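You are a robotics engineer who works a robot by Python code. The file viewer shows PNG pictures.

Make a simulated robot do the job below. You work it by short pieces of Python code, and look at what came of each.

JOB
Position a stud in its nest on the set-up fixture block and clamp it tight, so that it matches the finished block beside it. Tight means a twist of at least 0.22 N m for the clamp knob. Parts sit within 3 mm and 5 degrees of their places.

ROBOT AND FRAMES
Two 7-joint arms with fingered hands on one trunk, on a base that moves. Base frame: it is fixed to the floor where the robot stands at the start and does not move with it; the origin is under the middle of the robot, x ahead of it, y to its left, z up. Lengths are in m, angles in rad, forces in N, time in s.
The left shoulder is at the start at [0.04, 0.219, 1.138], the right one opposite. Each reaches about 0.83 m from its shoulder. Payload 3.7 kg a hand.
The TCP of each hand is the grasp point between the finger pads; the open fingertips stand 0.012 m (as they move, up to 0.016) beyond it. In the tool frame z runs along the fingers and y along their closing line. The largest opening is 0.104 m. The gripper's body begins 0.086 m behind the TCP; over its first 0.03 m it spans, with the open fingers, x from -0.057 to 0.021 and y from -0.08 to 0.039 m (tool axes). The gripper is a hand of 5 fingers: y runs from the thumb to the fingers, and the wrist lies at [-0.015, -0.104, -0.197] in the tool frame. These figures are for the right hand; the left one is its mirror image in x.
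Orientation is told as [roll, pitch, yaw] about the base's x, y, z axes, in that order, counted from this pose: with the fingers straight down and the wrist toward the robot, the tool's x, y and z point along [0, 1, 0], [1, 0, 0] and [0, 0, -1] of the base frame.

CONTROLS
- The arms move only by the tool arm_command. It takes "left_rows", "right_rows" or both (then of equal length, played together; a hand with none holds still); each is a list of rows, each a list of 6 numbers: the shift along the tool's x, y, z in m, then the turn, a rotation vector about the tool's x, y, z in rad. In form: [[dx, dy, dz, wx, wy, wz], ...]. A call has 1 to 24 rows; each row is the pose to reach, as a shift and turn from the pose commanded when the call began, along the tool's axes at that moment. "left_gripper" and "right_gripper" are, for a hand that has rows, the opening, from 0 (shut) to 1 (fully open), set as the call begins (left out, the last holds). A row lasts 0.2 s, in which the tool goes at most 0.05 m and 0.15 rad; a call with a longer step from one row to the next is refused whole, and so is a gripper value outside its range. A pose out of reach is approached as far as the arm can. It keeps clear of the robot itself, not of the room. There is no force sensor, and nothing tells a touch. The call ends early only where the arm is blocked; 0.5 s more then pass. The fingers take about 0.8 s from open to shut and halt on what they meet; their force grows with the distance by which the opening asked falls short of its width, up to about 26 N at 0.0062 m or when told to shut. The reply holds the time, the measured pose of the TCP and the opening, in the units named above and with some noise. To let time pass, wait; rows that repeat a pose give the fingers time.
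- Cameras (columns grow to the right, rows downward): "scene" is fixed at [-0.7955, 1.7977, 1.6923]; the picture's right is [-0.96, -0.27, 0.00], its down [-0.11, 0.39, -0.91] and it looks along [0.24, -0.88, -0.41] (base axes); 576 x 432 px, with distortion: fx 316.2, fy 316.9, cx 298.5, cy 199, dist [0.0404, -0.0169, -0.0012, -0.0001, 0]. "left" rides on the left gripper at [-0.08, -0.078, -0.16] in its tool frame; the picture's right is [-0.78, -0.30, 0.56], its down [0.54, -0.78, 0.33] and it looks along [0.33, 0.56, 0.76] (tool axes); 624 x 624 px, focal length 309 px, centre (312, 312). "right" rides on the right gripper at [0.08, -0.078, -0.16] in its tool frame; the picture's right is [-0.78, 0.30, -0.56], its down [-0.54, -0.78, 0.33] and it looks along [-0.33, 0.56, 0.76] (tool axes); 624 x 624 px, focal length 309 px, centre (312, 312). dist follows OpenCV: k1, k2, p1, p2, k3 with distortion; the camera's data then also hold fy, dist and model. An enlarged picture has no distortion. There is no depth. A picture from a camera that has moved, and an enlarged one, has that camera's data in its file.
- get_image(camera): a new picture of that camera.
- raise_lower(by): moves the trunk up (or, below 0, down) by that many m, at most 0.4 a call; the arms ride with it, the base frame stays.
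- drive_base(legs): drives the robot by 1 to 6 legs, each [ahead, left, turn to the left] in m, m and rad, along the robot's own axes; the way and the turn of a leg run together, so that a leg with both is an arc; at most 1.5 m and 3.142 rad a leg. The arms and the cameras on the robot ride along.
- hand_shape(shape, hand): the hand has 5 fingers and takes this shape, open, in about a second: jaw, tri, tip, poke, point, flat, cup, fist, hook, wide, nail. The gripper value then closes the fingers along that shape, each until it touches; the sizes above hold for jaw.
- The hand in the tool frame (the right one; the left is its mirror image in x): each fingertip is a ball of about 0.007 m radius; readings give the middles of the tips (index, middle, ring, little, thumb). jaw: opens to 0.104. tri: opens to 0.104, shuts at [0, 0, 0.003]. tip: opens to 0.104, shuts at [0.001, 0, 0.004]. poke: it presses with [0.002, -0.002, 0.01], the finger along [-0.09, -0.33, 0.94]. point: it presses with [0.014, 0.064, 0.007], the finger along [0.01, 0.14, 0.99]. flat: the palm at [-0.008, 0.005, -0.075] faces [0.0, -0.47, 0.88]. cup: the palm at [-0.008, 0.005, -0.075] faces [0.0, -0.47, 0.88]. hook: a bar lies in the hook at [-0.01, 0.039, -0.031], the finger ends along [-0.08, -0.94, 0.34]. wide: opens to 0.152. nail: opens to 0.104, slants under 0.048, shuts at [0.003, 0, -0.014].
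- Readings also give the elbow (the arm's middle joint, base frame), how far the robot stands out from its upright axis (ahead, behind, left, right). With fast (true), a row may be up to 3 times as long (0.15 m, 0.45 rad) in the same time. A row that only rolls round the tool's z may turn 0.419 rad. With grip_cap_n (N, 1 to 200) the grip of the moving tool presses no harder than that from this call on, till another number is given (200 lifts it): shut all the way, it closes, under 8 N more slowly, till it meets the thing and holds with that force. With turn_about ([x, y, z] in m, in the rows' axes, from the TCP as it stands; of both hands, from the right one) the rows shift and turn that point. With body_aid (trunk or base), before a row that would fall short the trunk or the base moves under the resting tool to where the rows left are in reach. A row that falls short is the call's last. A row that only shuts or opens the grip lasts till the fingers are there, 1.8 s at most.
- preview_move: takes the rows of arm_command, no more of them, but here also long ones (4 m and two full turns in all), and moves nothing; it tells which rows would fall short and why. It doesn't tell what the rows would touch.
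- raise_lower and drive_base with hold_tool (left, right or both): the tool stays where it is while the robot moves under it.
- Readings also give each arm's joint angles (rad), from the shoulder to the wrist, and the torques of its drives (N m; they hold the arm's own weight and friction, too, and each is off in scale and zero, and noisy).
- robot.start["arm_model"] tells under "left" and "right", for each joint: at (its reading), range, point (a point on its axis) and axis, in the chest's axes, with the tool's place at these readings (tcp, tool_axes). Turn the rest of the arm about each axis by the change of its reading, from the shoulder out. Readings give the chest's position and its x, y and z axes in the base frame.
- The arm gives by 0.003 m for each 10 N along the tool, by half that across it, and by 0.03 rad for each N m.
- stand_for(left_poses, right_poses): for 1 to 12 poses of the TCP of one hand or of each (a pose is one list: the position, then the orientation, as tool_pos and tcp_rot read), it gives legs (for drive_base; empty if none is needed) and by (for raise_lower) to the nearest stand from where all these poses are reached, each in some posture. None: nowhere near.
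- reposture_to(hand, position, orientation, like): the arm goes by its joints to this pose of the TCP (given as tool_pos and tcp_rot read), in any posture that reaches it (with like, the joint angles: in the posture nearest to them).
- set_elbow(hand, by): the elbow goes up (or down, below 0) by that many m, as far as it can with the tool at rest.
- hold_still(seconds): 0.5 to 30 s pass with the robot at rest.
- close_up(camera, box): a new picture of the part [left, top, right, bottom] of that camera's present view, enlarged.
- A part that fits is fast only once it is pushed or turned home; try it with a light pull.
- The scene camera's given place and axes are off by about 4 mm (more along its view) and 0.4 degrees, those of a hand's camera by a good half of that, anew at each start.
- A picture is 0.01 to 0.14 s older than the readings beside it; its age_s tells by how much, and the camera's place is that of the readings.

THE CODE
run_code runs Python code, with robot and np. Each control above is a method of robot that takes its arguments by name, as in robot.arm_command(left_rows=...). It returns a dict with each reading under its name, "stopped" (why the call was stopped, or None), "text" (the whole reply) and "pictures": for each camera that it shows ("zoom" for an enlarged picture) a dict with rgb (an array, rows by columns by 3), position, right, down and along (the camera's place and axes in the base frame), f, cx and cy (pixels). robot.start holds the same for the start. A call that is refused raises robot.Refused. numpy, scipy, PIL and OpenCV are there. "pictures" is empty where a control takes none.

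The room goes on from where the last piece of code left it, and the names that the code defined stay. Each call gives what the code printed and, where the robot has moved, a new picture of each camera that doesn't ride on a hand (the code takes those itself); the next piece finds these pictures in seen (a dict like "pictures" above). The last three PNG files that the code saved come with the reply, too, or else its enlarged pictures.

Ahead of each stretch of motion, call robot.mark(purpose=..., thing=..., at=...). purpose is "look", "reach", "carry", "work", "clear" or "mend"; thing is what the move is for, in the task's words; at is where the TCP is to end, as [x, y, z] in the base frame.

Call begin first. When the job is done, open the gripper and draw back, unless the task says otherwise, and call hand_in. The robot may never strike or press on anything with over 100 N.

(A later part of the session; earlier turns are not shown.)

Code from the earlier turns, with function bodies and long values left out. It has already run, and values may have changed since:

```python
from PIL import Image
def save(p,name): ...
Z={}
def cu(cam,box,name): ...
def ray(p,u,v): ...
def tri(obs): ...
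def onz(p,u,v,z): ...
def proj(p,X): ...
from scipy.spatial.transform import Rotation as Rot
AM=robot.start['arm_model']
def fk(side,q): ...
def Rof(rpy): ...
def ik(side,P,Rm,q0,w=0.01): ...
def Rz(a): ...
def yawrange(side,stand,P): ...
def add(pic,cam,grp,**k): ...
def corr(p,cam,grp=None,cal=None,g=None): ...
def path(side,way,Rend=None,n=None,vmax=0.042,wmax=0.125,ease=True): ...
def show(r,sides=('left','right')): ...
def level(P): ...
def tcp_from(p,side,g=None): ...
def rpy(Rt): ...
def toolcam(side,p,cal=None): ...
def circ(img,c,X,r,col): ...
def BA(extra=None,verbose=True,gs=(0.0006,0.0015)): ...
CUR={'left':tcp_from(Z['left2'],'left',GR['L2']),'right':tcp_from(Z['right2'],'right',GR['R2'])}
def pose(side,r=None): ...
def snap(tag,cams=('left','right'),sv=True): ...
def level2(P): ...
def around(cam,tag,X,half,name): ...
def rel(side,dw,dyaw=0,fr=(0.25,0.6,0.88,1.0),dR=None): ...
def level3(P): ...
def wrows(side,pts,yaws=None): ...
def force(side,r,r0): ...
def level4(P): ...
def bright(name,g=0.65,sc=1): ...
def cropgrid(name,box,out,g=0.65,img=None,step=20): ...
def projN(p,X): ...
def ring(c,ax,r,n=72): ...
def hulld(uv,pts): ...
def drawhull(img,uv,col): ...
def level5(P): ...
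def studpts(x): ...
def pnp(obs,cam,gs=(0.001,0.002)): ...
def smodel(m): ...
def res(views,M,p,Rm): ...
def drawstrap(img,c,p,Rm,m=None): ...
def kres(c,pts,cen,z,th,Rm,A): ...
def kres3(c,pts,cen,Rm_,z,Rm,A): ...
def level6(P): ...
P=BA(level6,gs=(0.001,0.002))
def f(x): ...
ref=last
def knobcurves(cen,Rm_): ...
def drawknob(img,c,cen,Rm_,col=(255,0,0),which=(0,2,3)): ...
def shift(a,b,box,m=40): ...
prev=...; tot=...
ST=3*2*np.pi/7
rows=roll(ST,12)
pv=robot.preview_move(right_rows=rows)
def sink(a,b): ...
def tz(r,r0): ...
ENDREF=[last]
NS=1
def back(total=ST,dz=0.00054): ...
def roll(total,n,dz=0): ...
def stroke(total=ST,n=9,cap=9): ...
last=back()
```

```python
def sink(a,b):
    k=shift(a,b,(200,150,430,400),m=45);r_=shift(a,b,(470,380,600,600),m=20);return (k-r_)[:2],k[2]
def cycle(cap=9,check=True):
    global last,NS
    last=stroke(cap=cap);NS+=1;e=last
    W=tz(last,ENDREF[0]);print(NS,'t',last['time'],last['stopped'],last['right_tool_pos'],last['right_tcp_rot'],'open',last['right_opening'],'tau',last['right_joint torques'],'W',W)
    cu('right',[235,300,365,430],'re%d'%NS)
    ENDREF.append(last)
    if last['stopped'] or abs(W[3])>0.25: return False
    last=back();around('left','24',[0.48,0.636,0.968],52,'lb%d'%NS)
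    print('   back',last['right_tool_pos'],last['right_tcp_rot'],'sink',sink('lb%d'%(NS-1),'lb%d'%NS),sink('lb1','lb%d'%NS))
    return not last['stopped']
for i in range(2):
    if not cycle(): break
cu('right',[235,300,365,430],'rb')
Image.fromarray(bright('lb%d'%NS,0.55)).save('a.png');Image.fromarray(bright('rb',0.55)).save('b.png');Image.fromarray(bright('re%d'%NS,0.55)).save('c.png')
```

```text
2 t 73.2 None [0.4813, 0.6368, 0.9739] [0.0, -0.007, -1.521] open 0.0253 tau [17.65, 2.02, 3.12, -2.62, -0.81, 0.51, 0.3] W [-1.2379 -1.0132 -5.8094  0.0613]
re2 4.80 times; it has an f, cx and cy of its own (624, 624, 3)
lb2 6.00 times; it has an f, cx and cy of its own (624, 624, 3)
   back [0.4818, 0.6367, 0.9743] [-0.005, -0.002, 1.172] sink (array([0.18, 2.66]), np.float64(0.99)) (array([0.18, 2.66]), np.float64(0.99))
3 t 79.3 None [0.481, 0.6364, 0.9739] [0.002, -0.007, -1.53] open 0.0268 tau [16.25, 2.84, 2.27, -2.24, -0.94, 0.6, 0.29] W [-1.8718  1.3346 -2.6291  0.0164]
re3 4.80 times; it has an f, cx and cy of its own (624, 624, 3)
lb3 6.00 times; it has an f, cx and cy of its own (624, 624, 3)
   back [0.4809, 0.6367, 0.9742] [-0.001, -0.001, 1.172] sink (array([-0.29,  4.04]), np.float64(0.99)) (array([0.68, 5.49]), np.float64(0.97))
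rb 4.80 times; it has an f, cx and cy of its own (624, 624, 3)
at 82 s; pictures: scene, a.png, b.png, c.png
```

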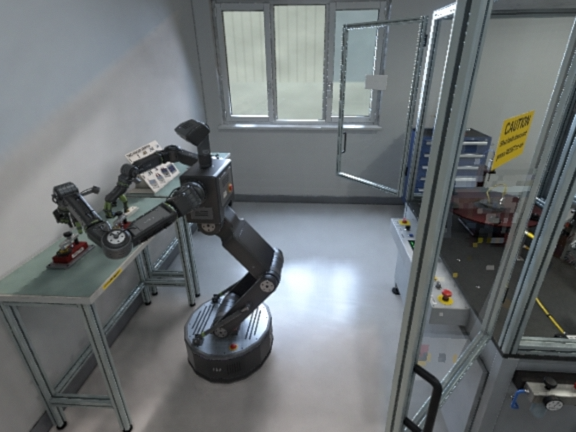

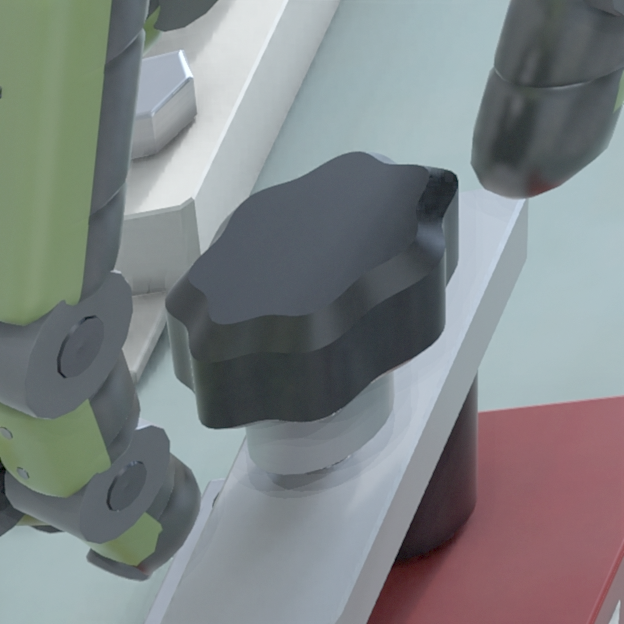

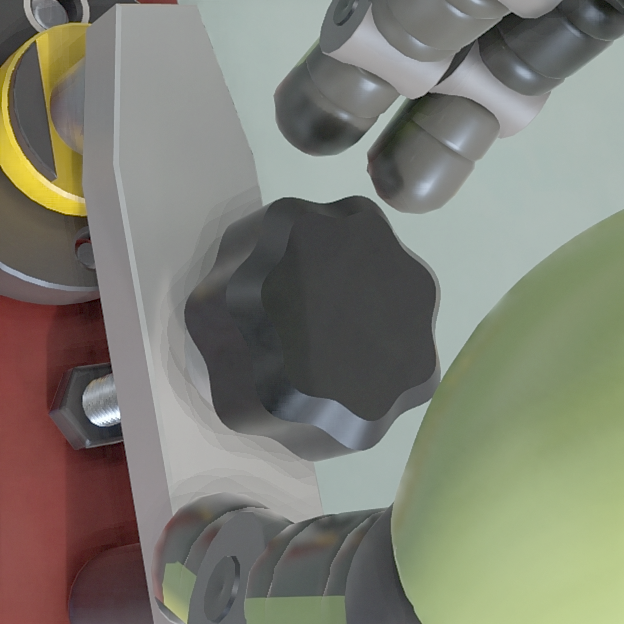

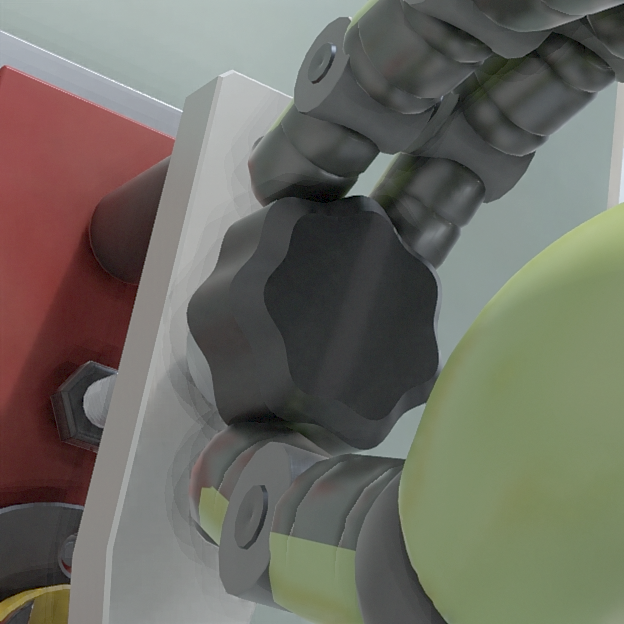

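```python
for i in range(4):
    if not cycle(): break
cu('right',[235,300,365,430],'rb');around('left','24',[0.48,0.636,0.968],52,'lnow')
Image.fromarray(bright('lnow',0.55)).save('a.png');Image.fromarray(bright('rb',0.55)).save('b.png');Image.fromarray(bright('re%d'%NS,0.55)).save('c.png')
```

```text
4 t 85.7 None [0.4809, 0.6363, 0.9739] [-0.001, -0.009, -1.525] open 0.0248 tau [16.56, 1.24, 3.26, -2.13, -0.55, 0.24, 0.17] W [-0.5213 -1.6941 -3.8312 -0.0412]
re4 4.80 times; it has an f, cx and cy of its own (624, 624, 3)
lb4 6.00 times; it has an f, cx and cy of its own (624, 624, 3)
   back [0.4815, 0.6349, 0.973] [0.002, -0.001, 1.171] sink (array([-0.15,  3.52]), np.float64(0.99)) (array([0.45, 9.11]), np.float64(0.96))
5 t 92.3 None [0.481, 0.6358, 0.9724] [0.004, -0.003, -1.528] open 0.027 tau [17.0, 2.43, 2.98, -2.39, -0.74, 0.9, 0.26] W [-0.3189  0.8503 -5.4637  0.031 ]
re5 4.80 times; it has an f, cx and cy of its own (624, 624, 3)
lb5 6.00 times; it has an f, cx and cy of its own (624, 624, 3)
   back [0.4812, 0.6364, 0.9723] [0.003, -0.003, 1.176] sink (array([-0.38,  2.81]), np.float64(1.0)) (array([ 0.27, 11.93]), np.float64(0.96))
6 t 98.5 None [0.4801, 0.6378, 0.9718] [-0.001, -0.004, -1.524] open 0.0246 tau [16.61, 2.82, 3.39, -1.64, -0.63, 0.73, 0.21] W [ 0.0702  0.2658 -4.6708 -0.0155]
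re6 4.80 times; it has an f, cx and cy of its own (624, 624, 3)
lb6 6.00 times; it has an f, cx and cy of its own (624, 624, 3)
   back [0.4803, 0.6382, 0.9725] [0.001, -0.005, 1.169] sink (array([ 0.89, -3.51]), np.float64(0.9)) (array([-3.61, 14.98]), np.float64(0.89))
7 t 104.9 None [0.4811, 0.6364, 0.9719] [-0.007, -0.004, -1.528] open 0.0254 tau [17.31, 1.43, 3.64, -1.26, -0.51, 0.42, 0.2] W [ 0.2811 -1.6685 -5.0811 -0.0166]
re7 4.80 times; it has an f, cx and cy of its own (624, 624, 3)
lb7 6.00 times; it has an f, cx and cy of its own (624, 624, 3)
   back [0.4814, 0.6362, 0.97] [-0.006, 0.0, 1.17] sink (array([-0.27,  3.21]), np.float64(1.0)) (array([-3.57, 17.49]), np.float64(0.89))
rb 4.80 times; it has an f, cx and cy of its own (624, 624, 3)
lnow 6.00 times; it has an f, cx and cy of its own (624, 624, 3)
at 108 s; pictures: scene, a.png, b.png, c.png
```

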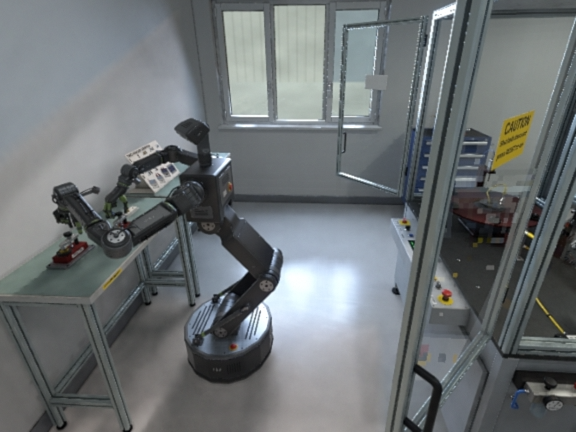

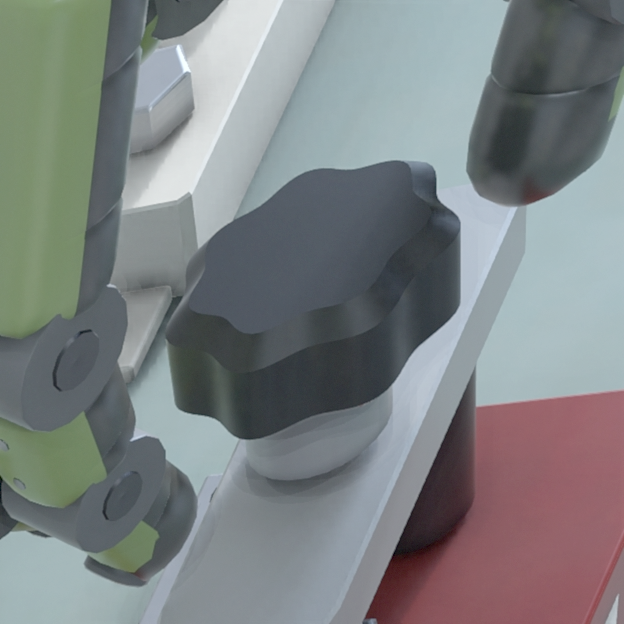

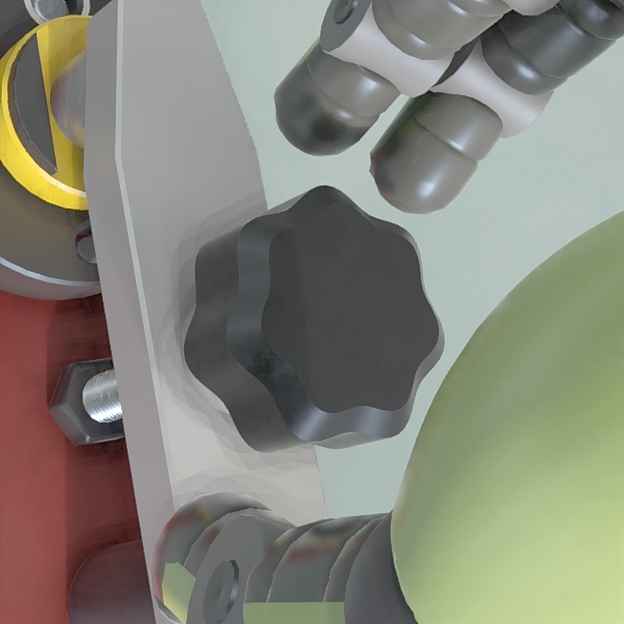

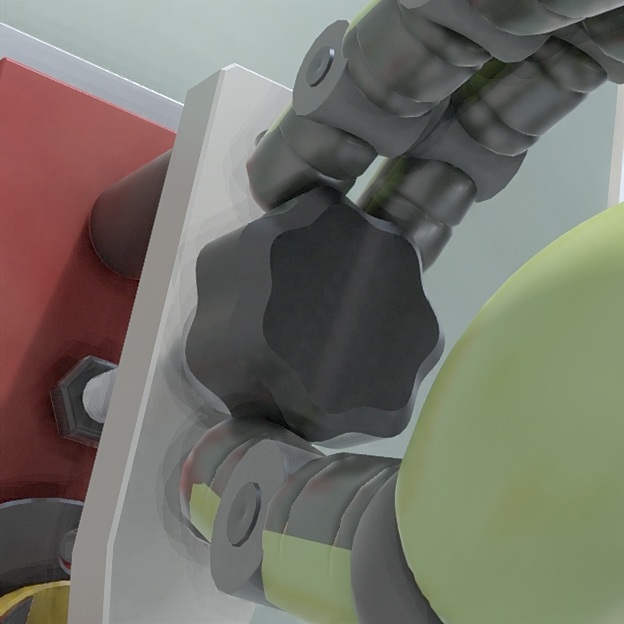

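```python
from scipy.ndimage import map_coordinates, gaussian_filter
def edgemap(name):
    g=gaussian_filter(bright(name,0.5).astype(float),(1.2,1.2,0));gy,gx=np.gradient(g,axis=(0,1));return np.sqrt(np.sqrt((gx**2+gy**2).sum(2)))
def knobfit(name,cam,grp,off=(0,0),zs=np.arange(0.944,0.954,0.0001),xy=None):
    E=edgemap(name);c=corr(Z[name],cam,grp);best=[]
    for th in np.arange(0,2*np.pi/7,0.015):
        cs=knobcurves(np.r_[P['rod'][:2] if xy is None else xy,0],Rz(th));pts=np.vstack([cs[0],cs[1]])
        for z in zs:
            uv=projN(c,pts+[0,0,z])+off;best.append((map_coordinates(E,[uv[:,1],uv[:,0]],order=1).mean(),th,z))
    return max(best)
def refoff(name):
    """shift of the block in this picture against l24_knob, less the shift that the camera data predict"""
    sh=shift('l24_knob',name,(470,380,600,560),m=20)[:2];X=np.array([0.468,0.595,0.8996])
    return sh-(proj(corr(Z[name],'left','L24'),X)-proj(corr(Z['l24_knob'],'left','L24'),X))
for nm in ['lb%d'%i for i in range(1,NS+1)]:
    o=refoff(nm);print(nm,o,knobfit(nm,'left','L24',o))
o=refoff('lnow');sc,th,z=knobfit('lnow','left','L24',o);c=corr(Z['lnow'],'left','L24');c['cx']+=o[0];c['cy']+=o[1]
img=bright('lnow',0.55);drawknob(img,c,np.r_[P['rod'][:2],z],Rz(th));Image.fromarray(img).save('a.png')
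```

```text
lb1 [14.3273 -6.0177] (np.float64(3.167923726906379), np.float64(0.3), np.float64(0.952399999999999))
lb2 [ 0.811  -5.7099] (np.float64(2.9665110035745297), np.float64(0.36), np.float64(0.9519999999999991))
lb3 [  8.6472 -11.8299] (np.float64(3.050165627214747), np.float64(0.42), np.float64(0.9514999999999991))
lb4 [  9.3281 -11.6019] (np.float64(2.995600904841046), np.float64(0.435), np.float64(0.9509999999999992))
lb5 [  9.4103 -12.2358] (np.float64(2.9275916323485087), np.float64(0.435), np.float64(0.9504999999999992))
lb6 [  9.3549 -11.8348] (np.float64(2.899557702536572), np.float64(0.765), np.float64(0.9499999999999993))
lb7 [ 6.8745 -4.9065] (np.float64(2.564012691141786), np.float64(0.735), np.float64(0.9492999999999994))
at 108 s; pictures: a.png
```

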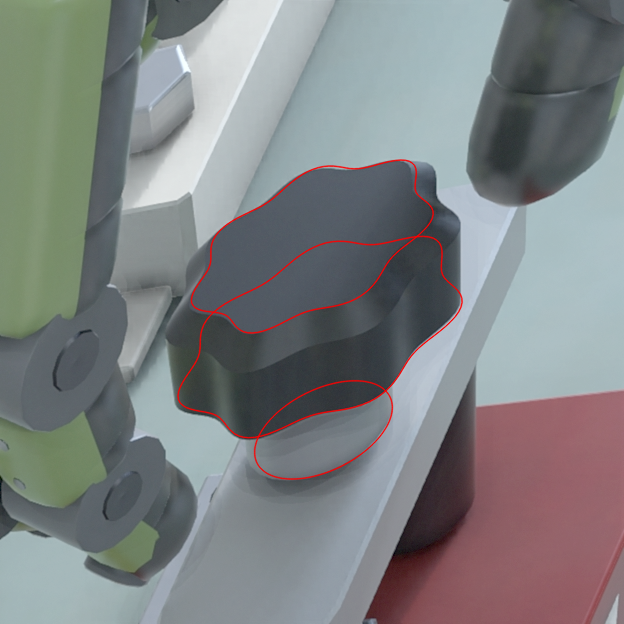

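```python
def cycle(cap=9,lim=0.14):
    global last,NS
    last=stroke(cap=cap);NS+=1
    t0={'right_joint torques':np.mean([e['right_joint torques'] for e in ENDREF[1:7]],0)}
    W=tz(last,t0);print(NS,'t',last['time'],last['stopped'],last['right_tool_pos'],last['right_tcp_rot'],'open',last['right_opening'],'tau',last['right_joint torques'],'W',W)
    cu('right',[235,300,365,430],'re%d'%NS);ENDREF.append(last)
    if last['stopped'] or abs(W[3])>lim: return False
    last=back();nm='lb%d'%NS;around('left','24',[0.48,0.636,0.968],52,nm)
    print('   back',last['right_tool_pos'],last['right_tcp_rot'],np.round(knobfit(nm,'left','L24',refoff(nm)),4))
    return not last['stopped']
for i in range(2):
    if not cycle(): break
cu('right',[235,300,365,430],'rb');around('left','24',[0.48,0.636,0.968],52,'lnow')
Image.fromarray(bright('lnow',0.55)).save('a.png');Image.fromarray(bright('rb',0.55)).save('b.png')
```

```text
8 t 111.5 None [0.4809, 0.6363, 0.9708] [0.002, -0.007, -1.525] open 0.0269 tau [16.78, 1.59, 3.4, -2.09, -0.66, 0.44, 0.24] W [ 0.0746 -0.878  -0.225   0.0133]
re8 4.80 times; it has an f, cx and cy of its own (624, 624, 3)
lb8 6.00 times; it has an f, cx and cy of its own (624, 624, 3)
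   back [0.4809, 0.638, 0.9702] [0.006, 0.003, 1.17] [2.5278 0.78   0.9487]
9 t 118.0 None [0.4814, 0.6366, 0.9701] [-0.001, -0.006, -1.53] open 0.0253 tau [15.77, 0.87, 2.96, -2.11, -0.45, 0.21, 0.16] W [ 0.2749 -0.8998  2.2971 -0.0353]
re9 4.80 times; it has an f, cx and cy of its own (624, 624, 3)
lb9 6.00 times; it has an f, cx and cy of its own (624, 624, 3)
   back [0.4814, 0.6361, 0.9691] [0.0, -0.001, 1.169] [2.5959 0.84   0.9482]
rb 4.80 times; it has an f, cx and cy of its own (624, 624, 3)
lnow 6.00 times; it has an f, cx and cy of its own (624, 624, 3)
at 121 s; pictures: scene, lnow.png, a.png, b.png
```

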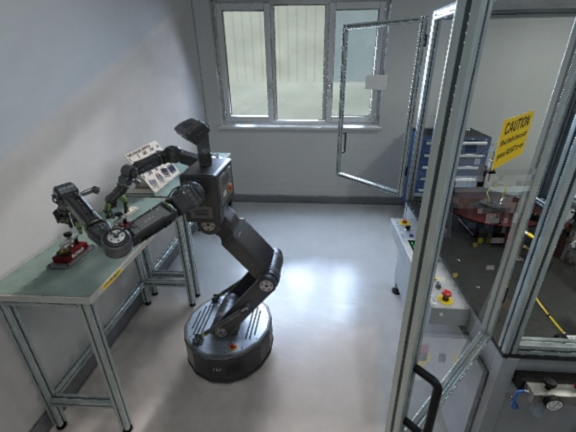

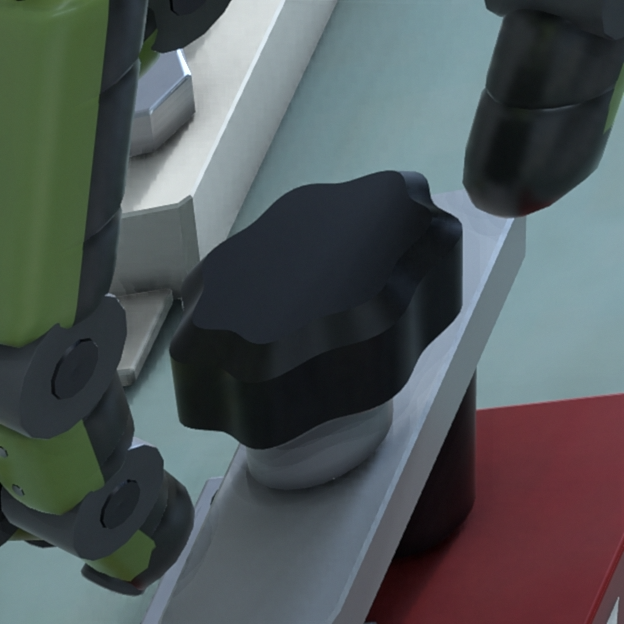

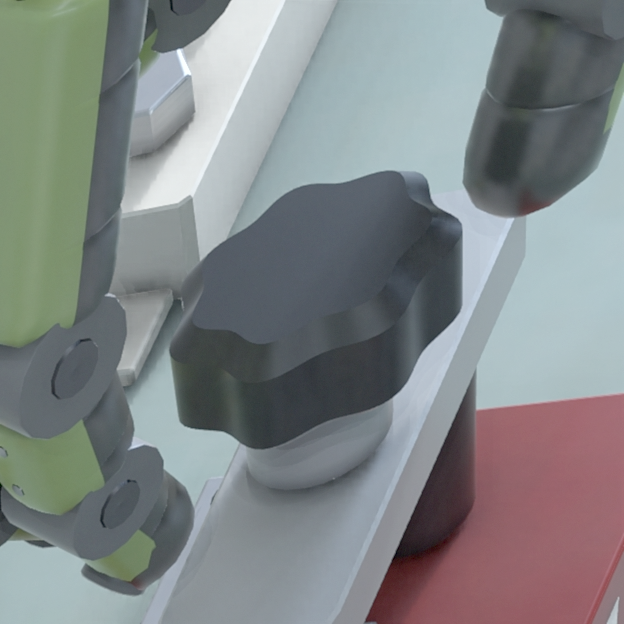

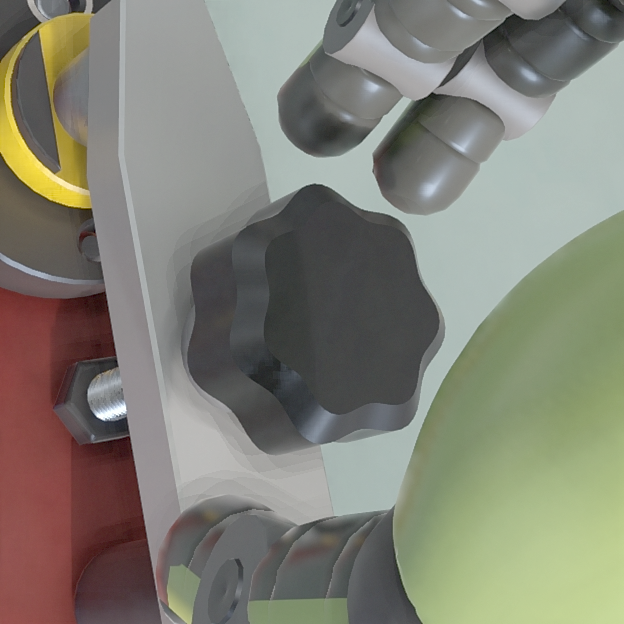

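```python
D=[([2.302,0.26,-1.206,1.927,-1.347,1.899,-1.421],[8.95,1.67,3.43,-2.99,-0.64,0.26,0.11]),([2.302,0.264,-1.204,1.927,-1.347,1.901,-1.421],[9.68,1.15,3.46,-3.27,-0.79,0.1,0.18]),([2.304,0.26,-1.204,1.925,-1.347,1.901,-1.422],[9.14,1.33,3.69,-2.88,-0.65,0.29,0.1]),
([1.691,1.035,-1.466,1.857,-1.67,1.143,-2.779],[12.28,-1.39,6.6,0.1,-0.16,-0.57,0.08]),([1.691,1.03,-1.466,1.847,-1.667,1.145,-2.784],[11.65,-1.75,6.23,0.2,-0.08,-0.58,0.07]),([1.52,0.871,-1.553,1.611,-1.885,0.96,-2.663],[14.09,0.37,6.53,1.0,-0.16,-0.55,0.05]),
([1.466,0.862,-1.571,1.6,-1.934,0.906,-2.644],[14.54,0.26,6.59,1.12,-0.26,-0.55,0.18]),([1.627,0.222,-1.578,1.689,-2.079,1.223,-2.066],[15.13,-0.2,6.84,0.39,-0.42,-0.16,0.09]),([1.581,0.216,-1.613,1.684,-2.133,1.189,-2.046],[15.51,0.39,6.33,0.55,-0.5,-0.16,0.11]),
([1.705,0.496,-1.859,1.927,-1.991,1.785,-0.778],[14.05,-0.85,4.97,0.33,-0.49,0.67,0.1]),([1.648,0.48,-1.895,1.911,-2.046,1.756,-0.74],[14.12,-0.69,4.98,0.58,-0.36,0.7,0.18]),([1.695,1.225,-1.819,1.96,-1.976,0.888,-2.464],[11.04,-1.89,6.72,1.06,-0.36,-0.36,0.19]),
([1.628,1.203,-1.862,1.93,-2.056,0.803,-2.426],[10.89,-0.79,6.16,0.9,-0.28,-0.3,0.17]),([1.756,0.417,-1.686,1.684,-1.623,0.899,-2.779],[15.29,0.66,6.76,0.05,-0.18,-0.64,0.18]),([1.745,0.417,-1.691,1.684,-1.635,0.89,-2.777],[15.31,-0.2,6.42,-0.53,-0.12,-0.61,0.1]),
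([1.712,0.421,-1.679,1.689,-1.669,0.892,-2.775],[14.76,0.34,6.69,0.14,-0.04,-0.59,0.17]),([1.773,0.232,-1.752,1.773,-2.065,1.368,-1.553],[14.44,-0.65,5.8,0.85,-0.21,0.09,0.15]),(last['right_joint angles'],last['right_joint torques'])]
def greg(q):
    m=AM['right'];T=np.eye(4);Js=[];Rs=[];Os=[]
    for i in range(7):
        a=np.array(m['axis'][i]);a/=np.linalg.norm(a);p=np.array(m['point'][i]);Js.append((T[:3,:3]@a,T[:3,:3]@p+T[:3,3]))
        Rm=Rot.from_rotvec(a*(q[i]-m['at'][i])).as_matrix();E=np.eye(4);E[:3,:3]=Rm;E[:3,3]=p-Rm@p;T=T@E;Rs.append(T[:3,:3]);Os.append(Js[-1][1])
    Y=np.zeros((7,35));up=np.array([0,0,9.81])
    for j in range(7):
        for i in range(j+1):
            a,o=Js[i];Y[i,4*j]=a@np.cross(Os[j]-o,up)
            for k in range(3): Y[i,4*j+1+k]=a@np.cross(Rs[j][:,k],up)
        Y[j,28+j]=1
    return Y
SIG=np.array([0.4,0.5,0.25,0.3,0.1,0.08,0.05]);PR=np.r_[np.tile([1,0.05,0.05,0.05],7),SIG*1.5];PR[16+1:16+4]=0.03;PR[20+1:20+4]=0.015;PR[24+1:24+4]=0.2
A_=np.vstack([greg(q)/SIG[:,None] for q,t in D]+[np.diag(1/PR)]);b_=np.r_[np.concatenate([np.array(t)/SIG for q,t in D]),np.r_[np.tile([0.6,0,0,0],7),np.zeros(7)]/PR]
TH=np.linalg.lstsq(A_,b_,rcond=None)[0];print(np.std([np.array(t)-greg(q)@TH for q,t in D],0))
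def wrench(r):
    q=np.array(r['right_joint angles']);p,Rm,Js=fk('right',q);Rc=np.array(r['chest axes']).T
    J=np.array([np.r_[np.cross(a,p-o),a] for a,o in Js]);dt=np.array(r['right_joint torques'])-greg(q)@TH
    A=np.vstack([J/SIG[:,None],np.diag([1e-3,1e-3,1e-3,1/0.06,1/0.06,1e-3])]);W=np.linalg.lstsq(A,np.r_[dt/SIG,np.zeros(6)],rcond=None)[0]
    return np.r_[-(Rc@W[:3]),-W[5]]  # force on the hand; last: twist that the hand gives clockwise
print(np.array([wrench(e) for e in ENDREF]))
def phase(nm):
    z=Z[nm];E=edgemap(nm);tc=toolcam('right',z);best=[]
    Rf=np.diag([1.,-1,-1])
    for th in np.arange(0,2*np.pi/7,0.02):
        cs=knobcurves(np.zeros(3),Rf@Rz(th));pts=np.vstack([cs[0],cs[1]]);uv=projN(tc,pts+[0,0,0.0235])
        for dx in range(-12,13,2):
            for dy in range(-14,15,2): best.append((map_coordinates(E,[uv[:,1]+dy,uv[:,0]+dx],order=1).mean(),th,dx,dy))
    return np.round(max(best),3)
print('phase open',phase('rb'))
turned=0;LOG=[]
for i in range(6):
    st=ST/6
    rows=([[0,0,0,0,0,0]] if i==0 else [])+[[0,0,0,0,0,st/2],[0,0,0,0,0,st]]
    last=robot.arm_command(right_rows=rows,right_gripper=0.0,grip_cap_n=18);turned+=st
    W=wrench(last);nm='rt%d'%len(LOG);cu('right',[235,300,365,430],nm);LOG.append(last)
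    print(round(turned,2),last['stopped'],last['right_tcp_rot'],last['right_opening'],last['right_joint torques'][4:],'W',W,'phase',phase(nm))
    if W[3]>0.3 or last['stopped']: break
Image.fromarray(bright(nm,0.55)).save('a.png')
```

```text
[0.3024 0.4501 0.2092 0.3213 0.1225 0.0759 0.044 ]
[[-1.7555 -1.0493  2.5592  0.0218]
 [-3.0594 -2.0079 -3.3244  0.0881]
 [-3.692   0.3641 -0.1228  0.0397]
 [-2.2303 -2.7233 -1.3723 -0.0223]
 [-2.1334 -0.0885 -2.7666  0.0594]
 [-1.7193 -0.6586 -2.0542  0.009 ]
 [-1.4057 -2.7285 -2.732  -0.0123]
 [-2.4135 -2.0478 -2.0023  0.0493]
 [-2.0504 -2.2348  0.2865 -0.006 ]]
phase open [ 3.648  0.82   0.    -2.   ]
rt0 4.80 times; it has an f, cx and cy of its own (624, 624, 3)
0.45 None [0.003, 0.003, 0.722] 0.0244 [-0.26, -0.13, 0.1] W [ 1.2596  1.4215 -1.9964 -0.0011] phase [ 3.049  0.04   0.    -4.   ]
rt1 4.80 times; it has an f, cx and cy of its own (624, 624, 3)
0.9 None [-0.006, -0.002, 0.27] 0.0244 [-0.81, -0.31, 0.23] W [ 0.2362 -1.9171 -1.7555  0.0188] phase [ 2.978  0.04   0.    -4.   ]
rt2 4.80 times; it has an f, cx and cy of its own (624, 624, 3)
1.35 None [0.0, -0.001, -0.174] 0.0235 [-0.88, -0.06, 0.33] W [-0.6799 -2.6242 -0.3708  0.1304] phase [ 2.844  0.06   0.    -2.   ]
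rt3 4.80 times; it has an f, cx and cy of its own (624, 624, 3)
1.8 None [-0.005, 0.002, -0.622] 0.0236 [-1.0, 0.18, 0.35] W [-0.7619 -2.8993 -3.0287  0.1186] phase [ 3.402  0.08   2.    -4.   ]
rt4 4.80 times; it has an f, cx and cy of its own (624, 624, 3)
2.24 None [-0.008, -0.003, -1.071] 0.0237 [-0.97, 0.41, 0.39] W [-3.0724 -1.7147 -1.6039  0.1734] phase [ 2.97  0.16  4.   -2.  ]
rt5 4.80 times; it has an f, cx and cy of its own (624, 624, 3)
2.69 None [-0.001, -0.004, -1.515] 0.0242 [-0.43, 0.53, 0.32] W [-1.898  -1.6657 -1.7887  0.1964] phase [ 3.513  0.2    8.    -4.   ]
at 127 s; pictures: scene, rt4.png, rt5.png, a.png
```

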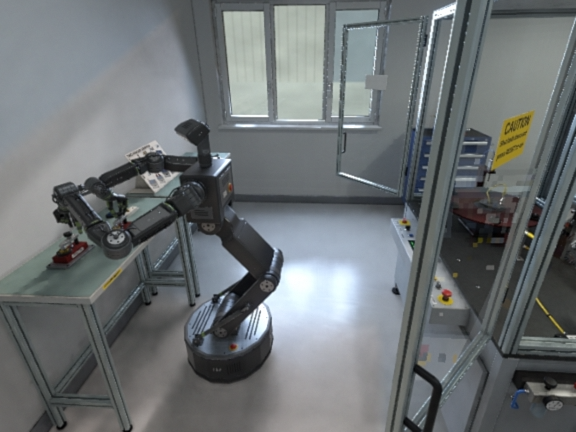

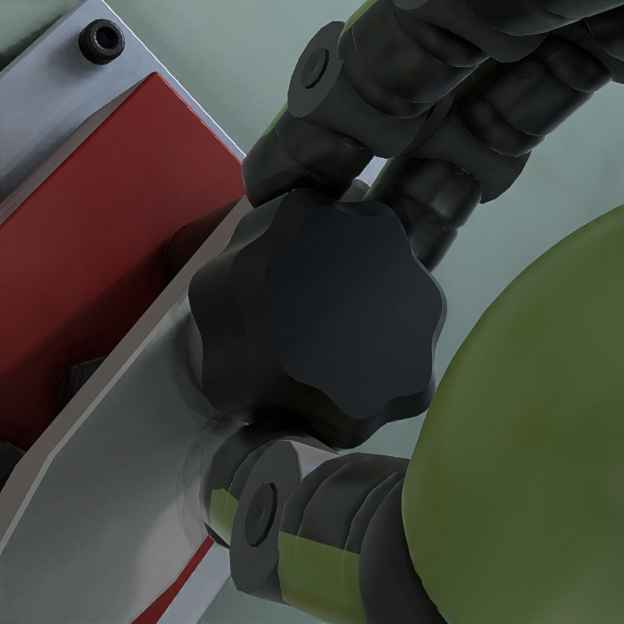

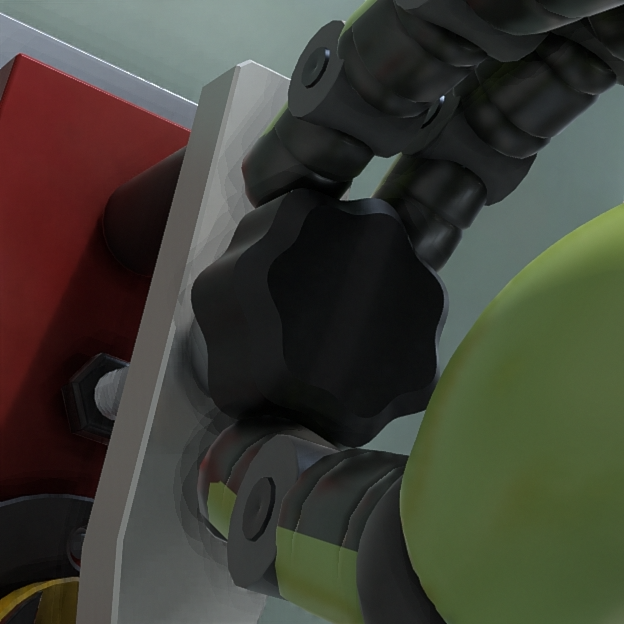

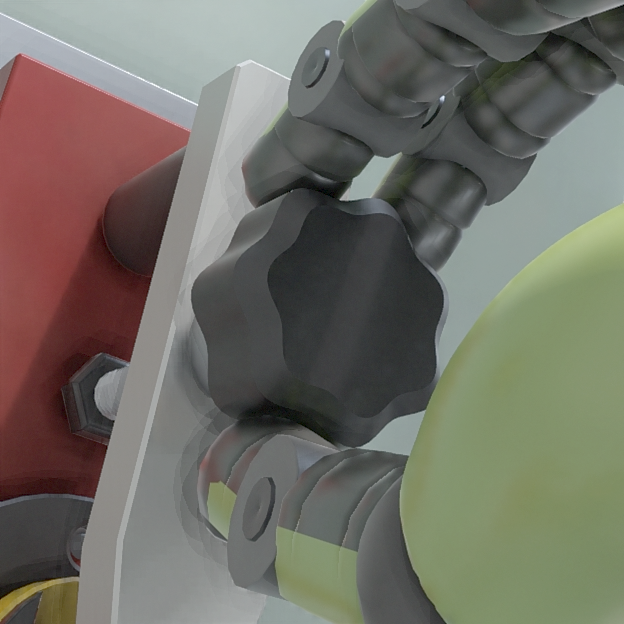

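```python
last=back(dz=0.0004);NS+=1;nm='lb%d'%NS;around('left','24',[0.48,0.636,0.968],52,nm);cu('right',[235,300,365,430],'rb')
print('back',last['right_tool_pos'],last['right_tcp_rot'],np.round(knobfit(nm,'left','L24',refoff(nm)),4),'phase',phase('rb'),wrench(last))
turned=0
for i in range(6):
    st=ST/6
    rows=([[0,0,0,0,0,0]] if i==0 else [])+[[0,0,0,0,0,st/2],[0,0,0,0,0,st]]
    last=robot.arm_command(right_rows=rows,right_gripper=0.0,grip_cap_n=26);turned+=st
    W=wrench(last);nm='rt%d'%len(LOG);cu('right',[235,300,365,430],nm);LOG.append(last);ph=phase(nm)
    print(round(turned,2),last['stopped'],last['right_tcp_rot'],last['right_opening'],last['right_joint torques'][4:],'W',W,'phase',ph,last['right_fingertips'][4])
    if W[3]>0.38 or last['stopped'] or i==3: break
Image.fromarray(bright(nm,0.55)).save('a.png');around('left','24',[0.478,0.645,0.945],75,'lnow');Image.fromarray(bright('lnow',0.6)).save('b.png')
```

```text
lb10 6.00 times; it has an f, cx and cy of its own (624, 624, 3)
rb 4.80 times; it has an f, cx and cy of its own (624, 624, 3)
back [0.4807, 0.6375, 0.9693] [-0.003, -0.001, 1.169] [2.7575 0.285  0.9478] phase [4.077 0.22  2.    4.   ] [-0.4526 -0.2915  0.2762  0.0008]
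rt6 4.80 times; it has an f, cx and cy of its own (624, 624, 3)
0.45 None [0.007, -0.005, 0.735] 0.0195 [-1.03, 1.37, 0.16] W [-3.2051  6.3721 -1.0567  0.3639] phase [ 2.156  0.56  12.     0.   ] [-0.0073, -0.0208, 0.0019]
rt7 4.80 times; it has an f, cx and cy of its own (624, 624, 3)
0.9 None [0.002, -0.006, 0.289] 0.0198 [-0.63, 1.41, 0.28] W [-0.6457  4.895  -1.1139  0.4031] phase [ 2.744  0.52  12.    10.   ] [-0.0051, -0.0216, 0.0022]
lnow 4.16 times; it has an f, cx and cy of its own (624, 624, 3)
at 134 s; pictures: scene, a.png, lnow.png, b.png
```

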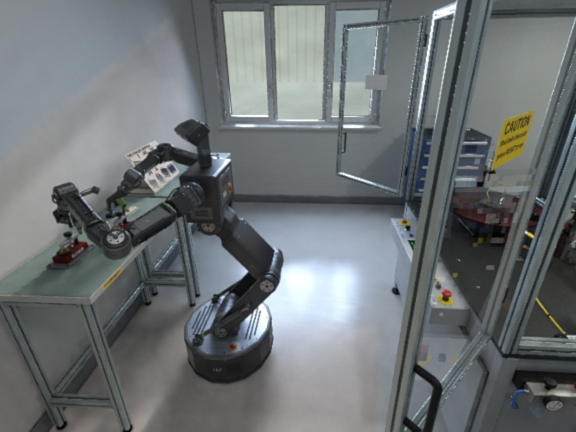

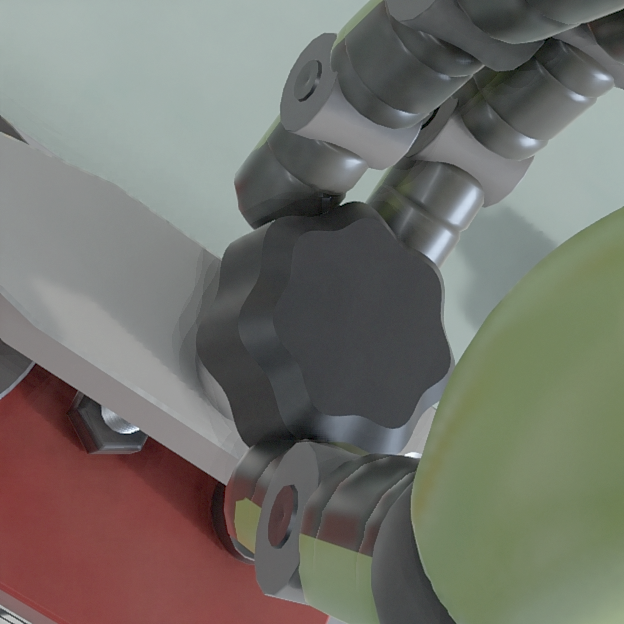

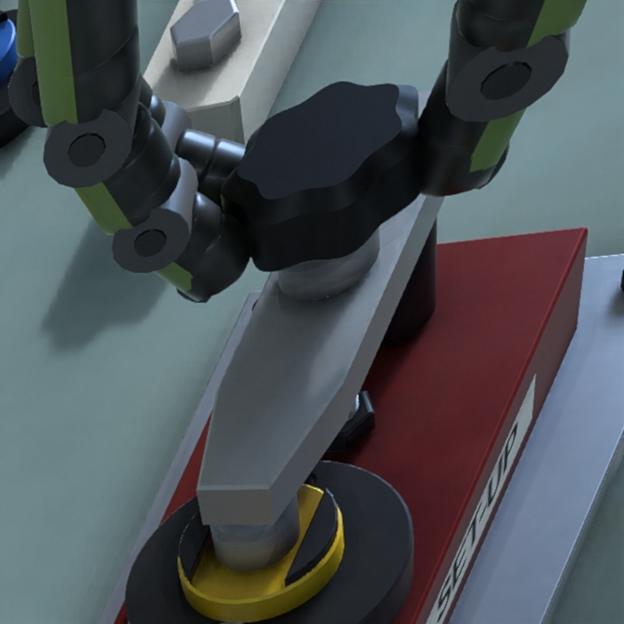

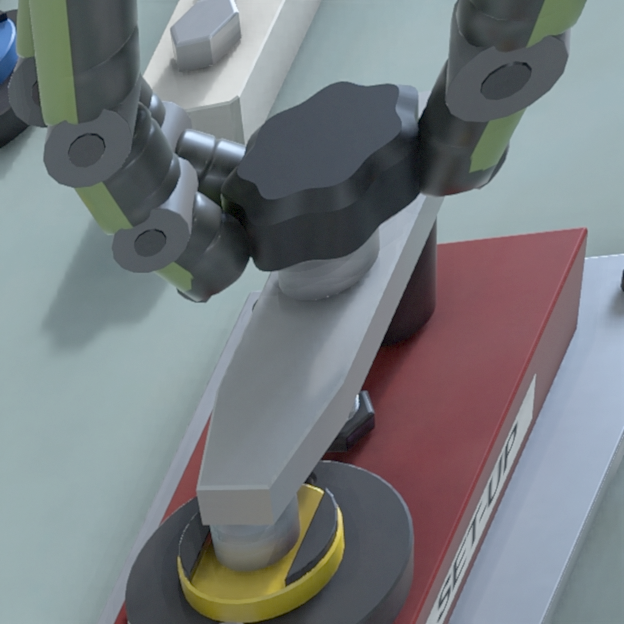

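```python
def wrench2(r,sm):
    q=np.array(r['right_joint angles']);p,Rm,Js=fk('right',q);Rc=np.array(r['chest axes']).T
    J=np.array([np.r_[np.cross(a,p-o),a] for a,o in Js]);dt=np.array(r['right_joint torques'])-greg(q)@TH
    A=np.vstack([J/SIG[:,None],np.diag([1e-3,1e-3,1e-3,1/sm,1/sm,1e-3])]);b=np.r_[dt/SIG,np.zeros(6)];W=np.linalg.lstsq(A,b,rcond=None)[0]
    return np.r_[-(Rc@W[:3]),-W[3:]],np.sqrt(np.linalg.inv(A.T@A)[5,5]),np.linalg.norm(A@W-b),dt
for i,r in enumerate(LOG):
    for sm in (0.06,1.0):
        W,sd,chi,dt=wrench2(r,sm);print(i,sm,W.round(2),'sd',round(sd,3),'chi',round(chi,1),dt.round(2) if sm>0.5 else '')
    print('    tips',r['right_fingertips'][0],r['right_fingertips'][1],r['right_fingertips'][4])
```

```text
0 0.06 [ 1.26  1.42 -2.    0.01 -0.01 -0.  ] sd 0.067 chi 1.6 
0 1.0 [ 0.22 -0.41 -2.22  0.36 -0.36  0.02] sd 0.139 chi 0.8 [ 0.8  -0.26  0.45 -0.01  0.18  0.1  -0.02]
    tips [0.0088, 0.0192, 0.0033] [-0.0096, 0.0192, 0.004] [-0.0013, -0.022, 0.0032]
1 0.06 [ 0.24 -1.92 -1.76  0.    0.    0.02] sd 0.066 chi 0.5 
1 1.0 [ 0.19 -2.39 -1.73  0.1  -0.02  0.07] sd 0.171 chi 0.3 [ 0.91 -0.78  1.07 -0.07 -0.2  -0.43  0.1 ]
    tips [0.0088, 0.0192, 0.0033] [-0.0096, 0.0192, 0.004] [-0.0013, -0.022, 0.0032]
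2 0.06 [-0.68 -2.62 -0.37  0.01  0.01  0.13] sd 0.066 chi 0.6 
2 1.0 [-0.57 -3.31 -0.24  0.16  0.03  0.21] sd 0.198 chi 0.3 [ 0.4  -0.81  0.65 -0.3  -0.28 -0.44  0.2 ]
    tips [0.0086, 0.0184, 0.0042] [-0.0091, 0.0182, 0.0037] [-0.0013, -0.022, 0.0032]
3 0.06 [-0.76 -2.9  -3.03  0.01  0.02  0.12] sd 0.068 chi 1.7 
3 1.0 [-0.29 -3.55 -2.76  0.2   0.14  0.15] sd 0.215 chi 1.2 [ 1.92 -1.05  1.03 -0.2  -0.51 -0.4   0.22]
    tips [0.0095, 0.0193, 0.0037] [-0.009, 0.0195, 0.004] [-0.0021, -0.0217, 0.0031]
4 0.06 [-3.07 -1.71 -1.6  -0.01 -0.02  0.17] sd 0.07 chi 1.5 
4 1.0 [-4.   -2.33 -1.81  0.03 -0.26  0.3 ] sd 0.226 chi 0.9 [ 1.55  0.76  0.2  -1.11 -0.62 -0.31  0.26]
    tips [0.0089, 0.0185, 0.0051] [-0.009, 0.0195, 0.004] [-0.0021, -0.0217, 0.0031]
5 0.06 [-1.9  -1.67 -1.79 -0.02 -0.03  0.2 ] sd 0.07 chi 2.5 
5 1.0 [-3.01 -1.88 -1.98 -0.08 -0.29  0.33] sd 0.234 chi 1.9 [ 1.59  0.52 -0.11 -1.03 -0.19 -0.29  0.19]
    tips [0.0092, 0.019, 0.004] [-0.0104, 0.0193, 0.0045] [-0.0012, -0.0205, 0.0008]
6 0.06 [-3.21  6.37 -1.06  0.    0.02  0.36] sd 0.067 chi 1.8 
6 1.0 [-2.2   7.   -0.81 -0.1   0.32  0.44] sd 0.141 chi 1.4 [ 1.25  3.58 -1.51 -1.67 -0.59  1.6   0.04]
    tips [0.0096, 0.0163, 0.0043] [-0.0084, 0.0184, 0.0038] [-0.0073, -0.0208, 0.0019]
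7 0.06 [-0.65  4.89 -1.11  0.    0.01  0.4 ] sd 0.066 chi 1.2 
7 1.0 [ 0.14  5.49 -0.87 -0.09  0.27  0.39] sd 0.171 chi 0.6 [ 0.62  2.26 -1.1  -0.59 -0.03  1.3   0.16]
    tips [0.0096, 0.0163, 0.0043] [-0.0085, 0.0185, 0.0041] [-0.0051, -0.0216, 0.0022]
at 134 s; pictures: none, as the robot has not moved
```

```python
last=robot.arm_command(right_rows=[[0,0,0,0,0,0.2],[0,0,0,0,0,0.42],[0,0,0,0,0,0.6]])
W=wrench(last);nm='rt%d'%len(LOG);cu('right',[235,300,365,430],nm);LOG.append(last)
def phase(nm):
    z=Z[nm];E=edgemap(nm);tc=toolcam('right',z);best=[];Rf=np.diag([1.,-1,-1])
    for th in np.arange(0,2*np.pi/7,0.02):
        cs=knobcurves(np.zeros(3),Rf@Rz(th));pts=np.vstack([cs[0],cs[1]]);uv=projN(tc,pts+[0,0,0.0235])
        for dx in range(-12,27,2):
            for dy in range(-14,21,2): best.append((map_coordinates(E,[uv[:,1]+dy,uv[:,0]+dx],order=1).mean(),th,dx,dy))
    return np.round(max(best),3)
show(last,['right']);print(W,wrench2(last,1.0)[:3]);print([phase('rt%d'%i) for i in (5,6,7,8)])
Image.fromarray(bright(nm,0.55)).save('a.png');around('left','24',[0.478,0.645,0.945],75,'lnow');Image.fromarray(bright('lnow',0.6)).save('b.png')
```

```text
rt8 4.80 times; it has an f, cx and cy of its own (624, 624, 3)
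t 134.6 stopped None
right [0.4811, 0.6359, 0.9686] [-0.001, -0.001, -0.309] open 0.0199 elbow [0.3915, 0.3606, 1.2131]
  q [1.789, 0.049, -1.747, 1.585, -1.939, 1.689, -1.121] tau [15.05, 0.17, 5.29, -0.44, -0.04, 0.51, 0.54]
  tips [[0.0078, 0.017, 0.0038], [-0.009, 0.0168, 0.0034], [-0.0255, -0.0039, -0.0659], [-0.0371, -0.0048, -0.0703], [-0.0051, -0.0216, 0.0022]]
[ 1.9618 -0.6707  0.2797  0.5534] (array([ 1.7692, -1.1   ,  0.2611,  0.0772, -0.0647,  0.602 ]), np.float64(0.20534962277685506), np.float64(2.308157591411778))
[array([ 3.513,  0.2  ,  8.   , -4.   ]), array([ 3.521,  0.54 , 18.   , 14.   ]), array([ 3.322,  0.52 , 14.   , 10.   ]), array([ 3.116,  0.62 , -2.   ,  6.   ])]
lnow 4.16 times; it has an f, cx and cy of its own (624, 624, 3)
at 135 s; pictures: scene, a.png, lnow.png, b.png
```

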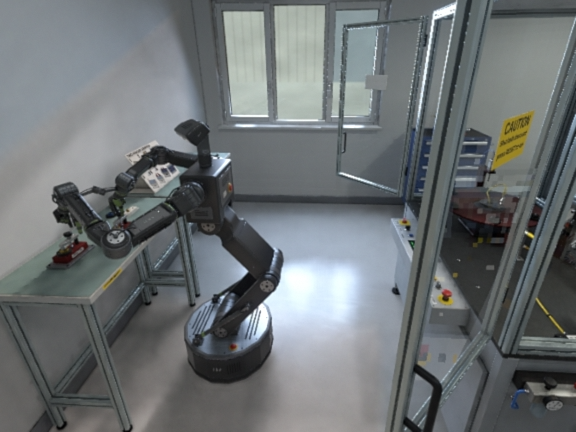

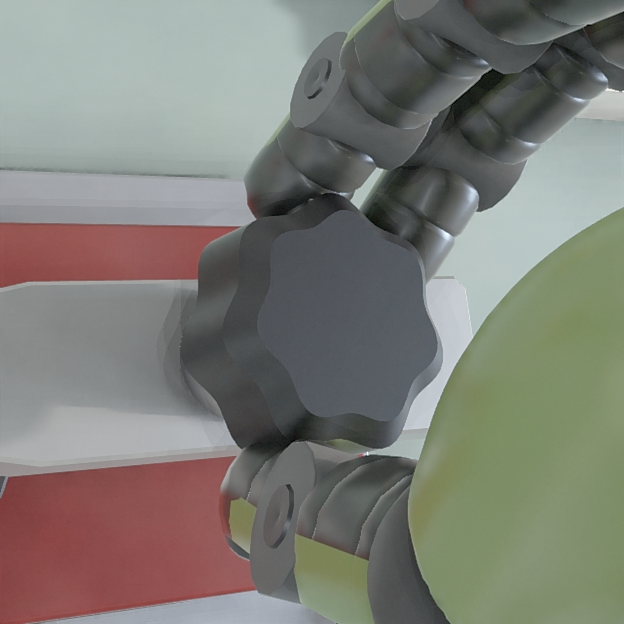

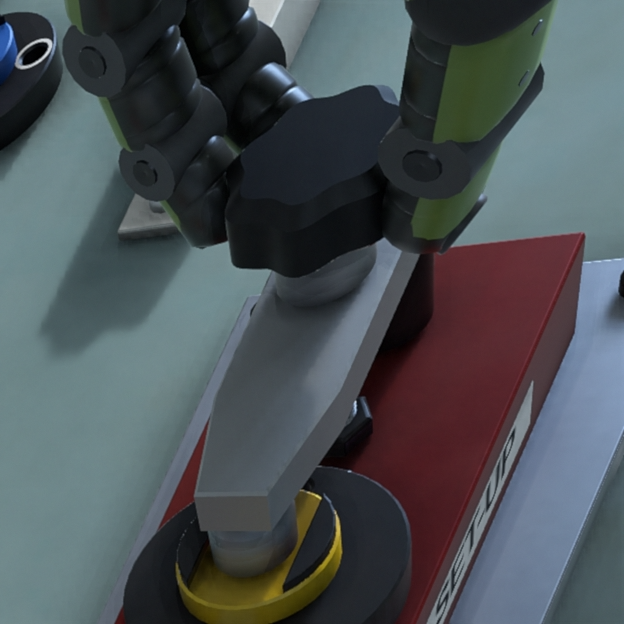

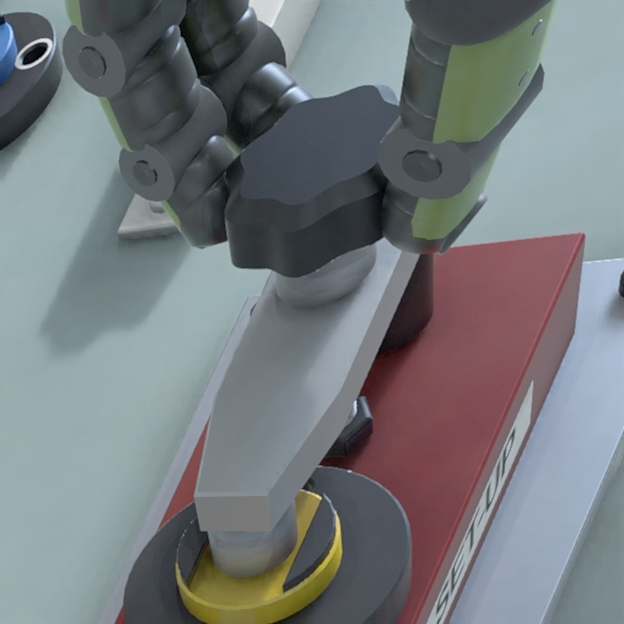

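```python
robot.mark(purpose='clear',thing='clamp knob',at=[0.43,0.56,1.09])
last=robot.arm_command(right_rows=[[0,0,0,0,0,0]],right_gripper=0.6)
snap('30',sv=False);cu('right',[235,300,365,430],'r30');print('phase after release',phase('r30'),wrench(last))
p0=CUR['right'][0]
rr=path('right',[p0+[0,0,0.04],[0.43,0.56,1.09]],Rof([0,0,0.2]),vmax=0.036)
lr=path('left',[[0.37,0.92,1.09]],None,n=len(rr))
pv=robot.preview_move(left_rows=lr,right_rows=rr);print(pv['text'])
last=robot.arm_command(left_rows=lr,right_rows=rr,right_gripper=1.0,left_gripper=1.0)
show(last);snap('31',sv=False)
around('right','31',[0.477,0.655,0.93],85,'r31_block');around('left','31',[0.477,0.655,0.93],62,'l31_block');save(Z['right31'],'right.png')
```

```text
left cam tcp [0.4298 0.8992 1.0363] [-0.0049 -0.004  -0.4461]
right cam tcp [0.4813 0.6382 0.9683] [-0.0006  0.0028 -0.3264]
r30 4.80 times; it has an f, cx and cy of its own (624, 624, 3)
phase after release [3.678 0.66  8.    4.   ] [-0.3737  0.2913  0.0822 -0.0125]
every row is in reach
left fingertips at the last pose, as now bent (base frame): [[0.407, 0.896, 1.088], [0.415, 0.91, 1.088], [0.377, 0.947, 1.148], [0.382, 0.958, 1.154], [0.333, 0.941, 1.089]]
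right fingertips at the last pose, as now bent (base frame): [[0.466, 0.575, 1.087], [0.47, 0.557, 1.087], [0.428, 0.533, 1.147], [0.429, 0.521, 1.155], [0.392, 0.551, 1.088]]
t 137.8 stopped None
left [0.3716, 0.9217, 1.0926] [-0.004, -0.005, -0.447] open 0.0981 elbow [0.0543, 1.038, 1.1126]
  q [1.15, 1.223, -0.539, 1.82, 1.658, -1.567, -0.093] tau [14.18, 4.61, 5.19, -0.22, 0.05, 0.63, -0.06]
  tips [[-0.008, 0.0582, 0.0024], [0.0081, 0.0592, 0.0039], [0.0249, -0.0069, -0.0564], [0.0366, -0.0081, -0.0625], [0.0, -0.0601, 0.0008]]
right [0.4283, 0.5592, 1.0909] [-0.001, -0.001, 0.203] open 0.1014 elbow [0.3761, 0.2338, 1.2679]
  q [1.995, 0.447, -1.522, 2.026, -1.773, 1.614, -1.574] tau [12.28, -0.53, 4.89, -1.63, -0.57, 0.25, 0.07]
  tips [[0.009, 0.0572, 0.0024], [-0.0091, 0.0598, 0.0043], [-0.0246, -0.007, -0.0551], [-0.0371, -0.0078, -0.0622], [-0.0003, -0.0596, 0.0021]]
left cam tcp [0.3714 0.9209 1.0925] [-0.005  -0.0051 -0.4458]
right cam tcp [0.4273 0.5584 1.0906] [-0.0004 -0.0016  0.2016]
r31_block 3.67 times; it has an f, cx and cy of its own (624, 624, 3)
l31_block 5.03 times; it has an f, cx and cy of its own (624, 624, 3)
at 139 s; pictures: scene, r31_block.png, l31_block.png, right.png
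```

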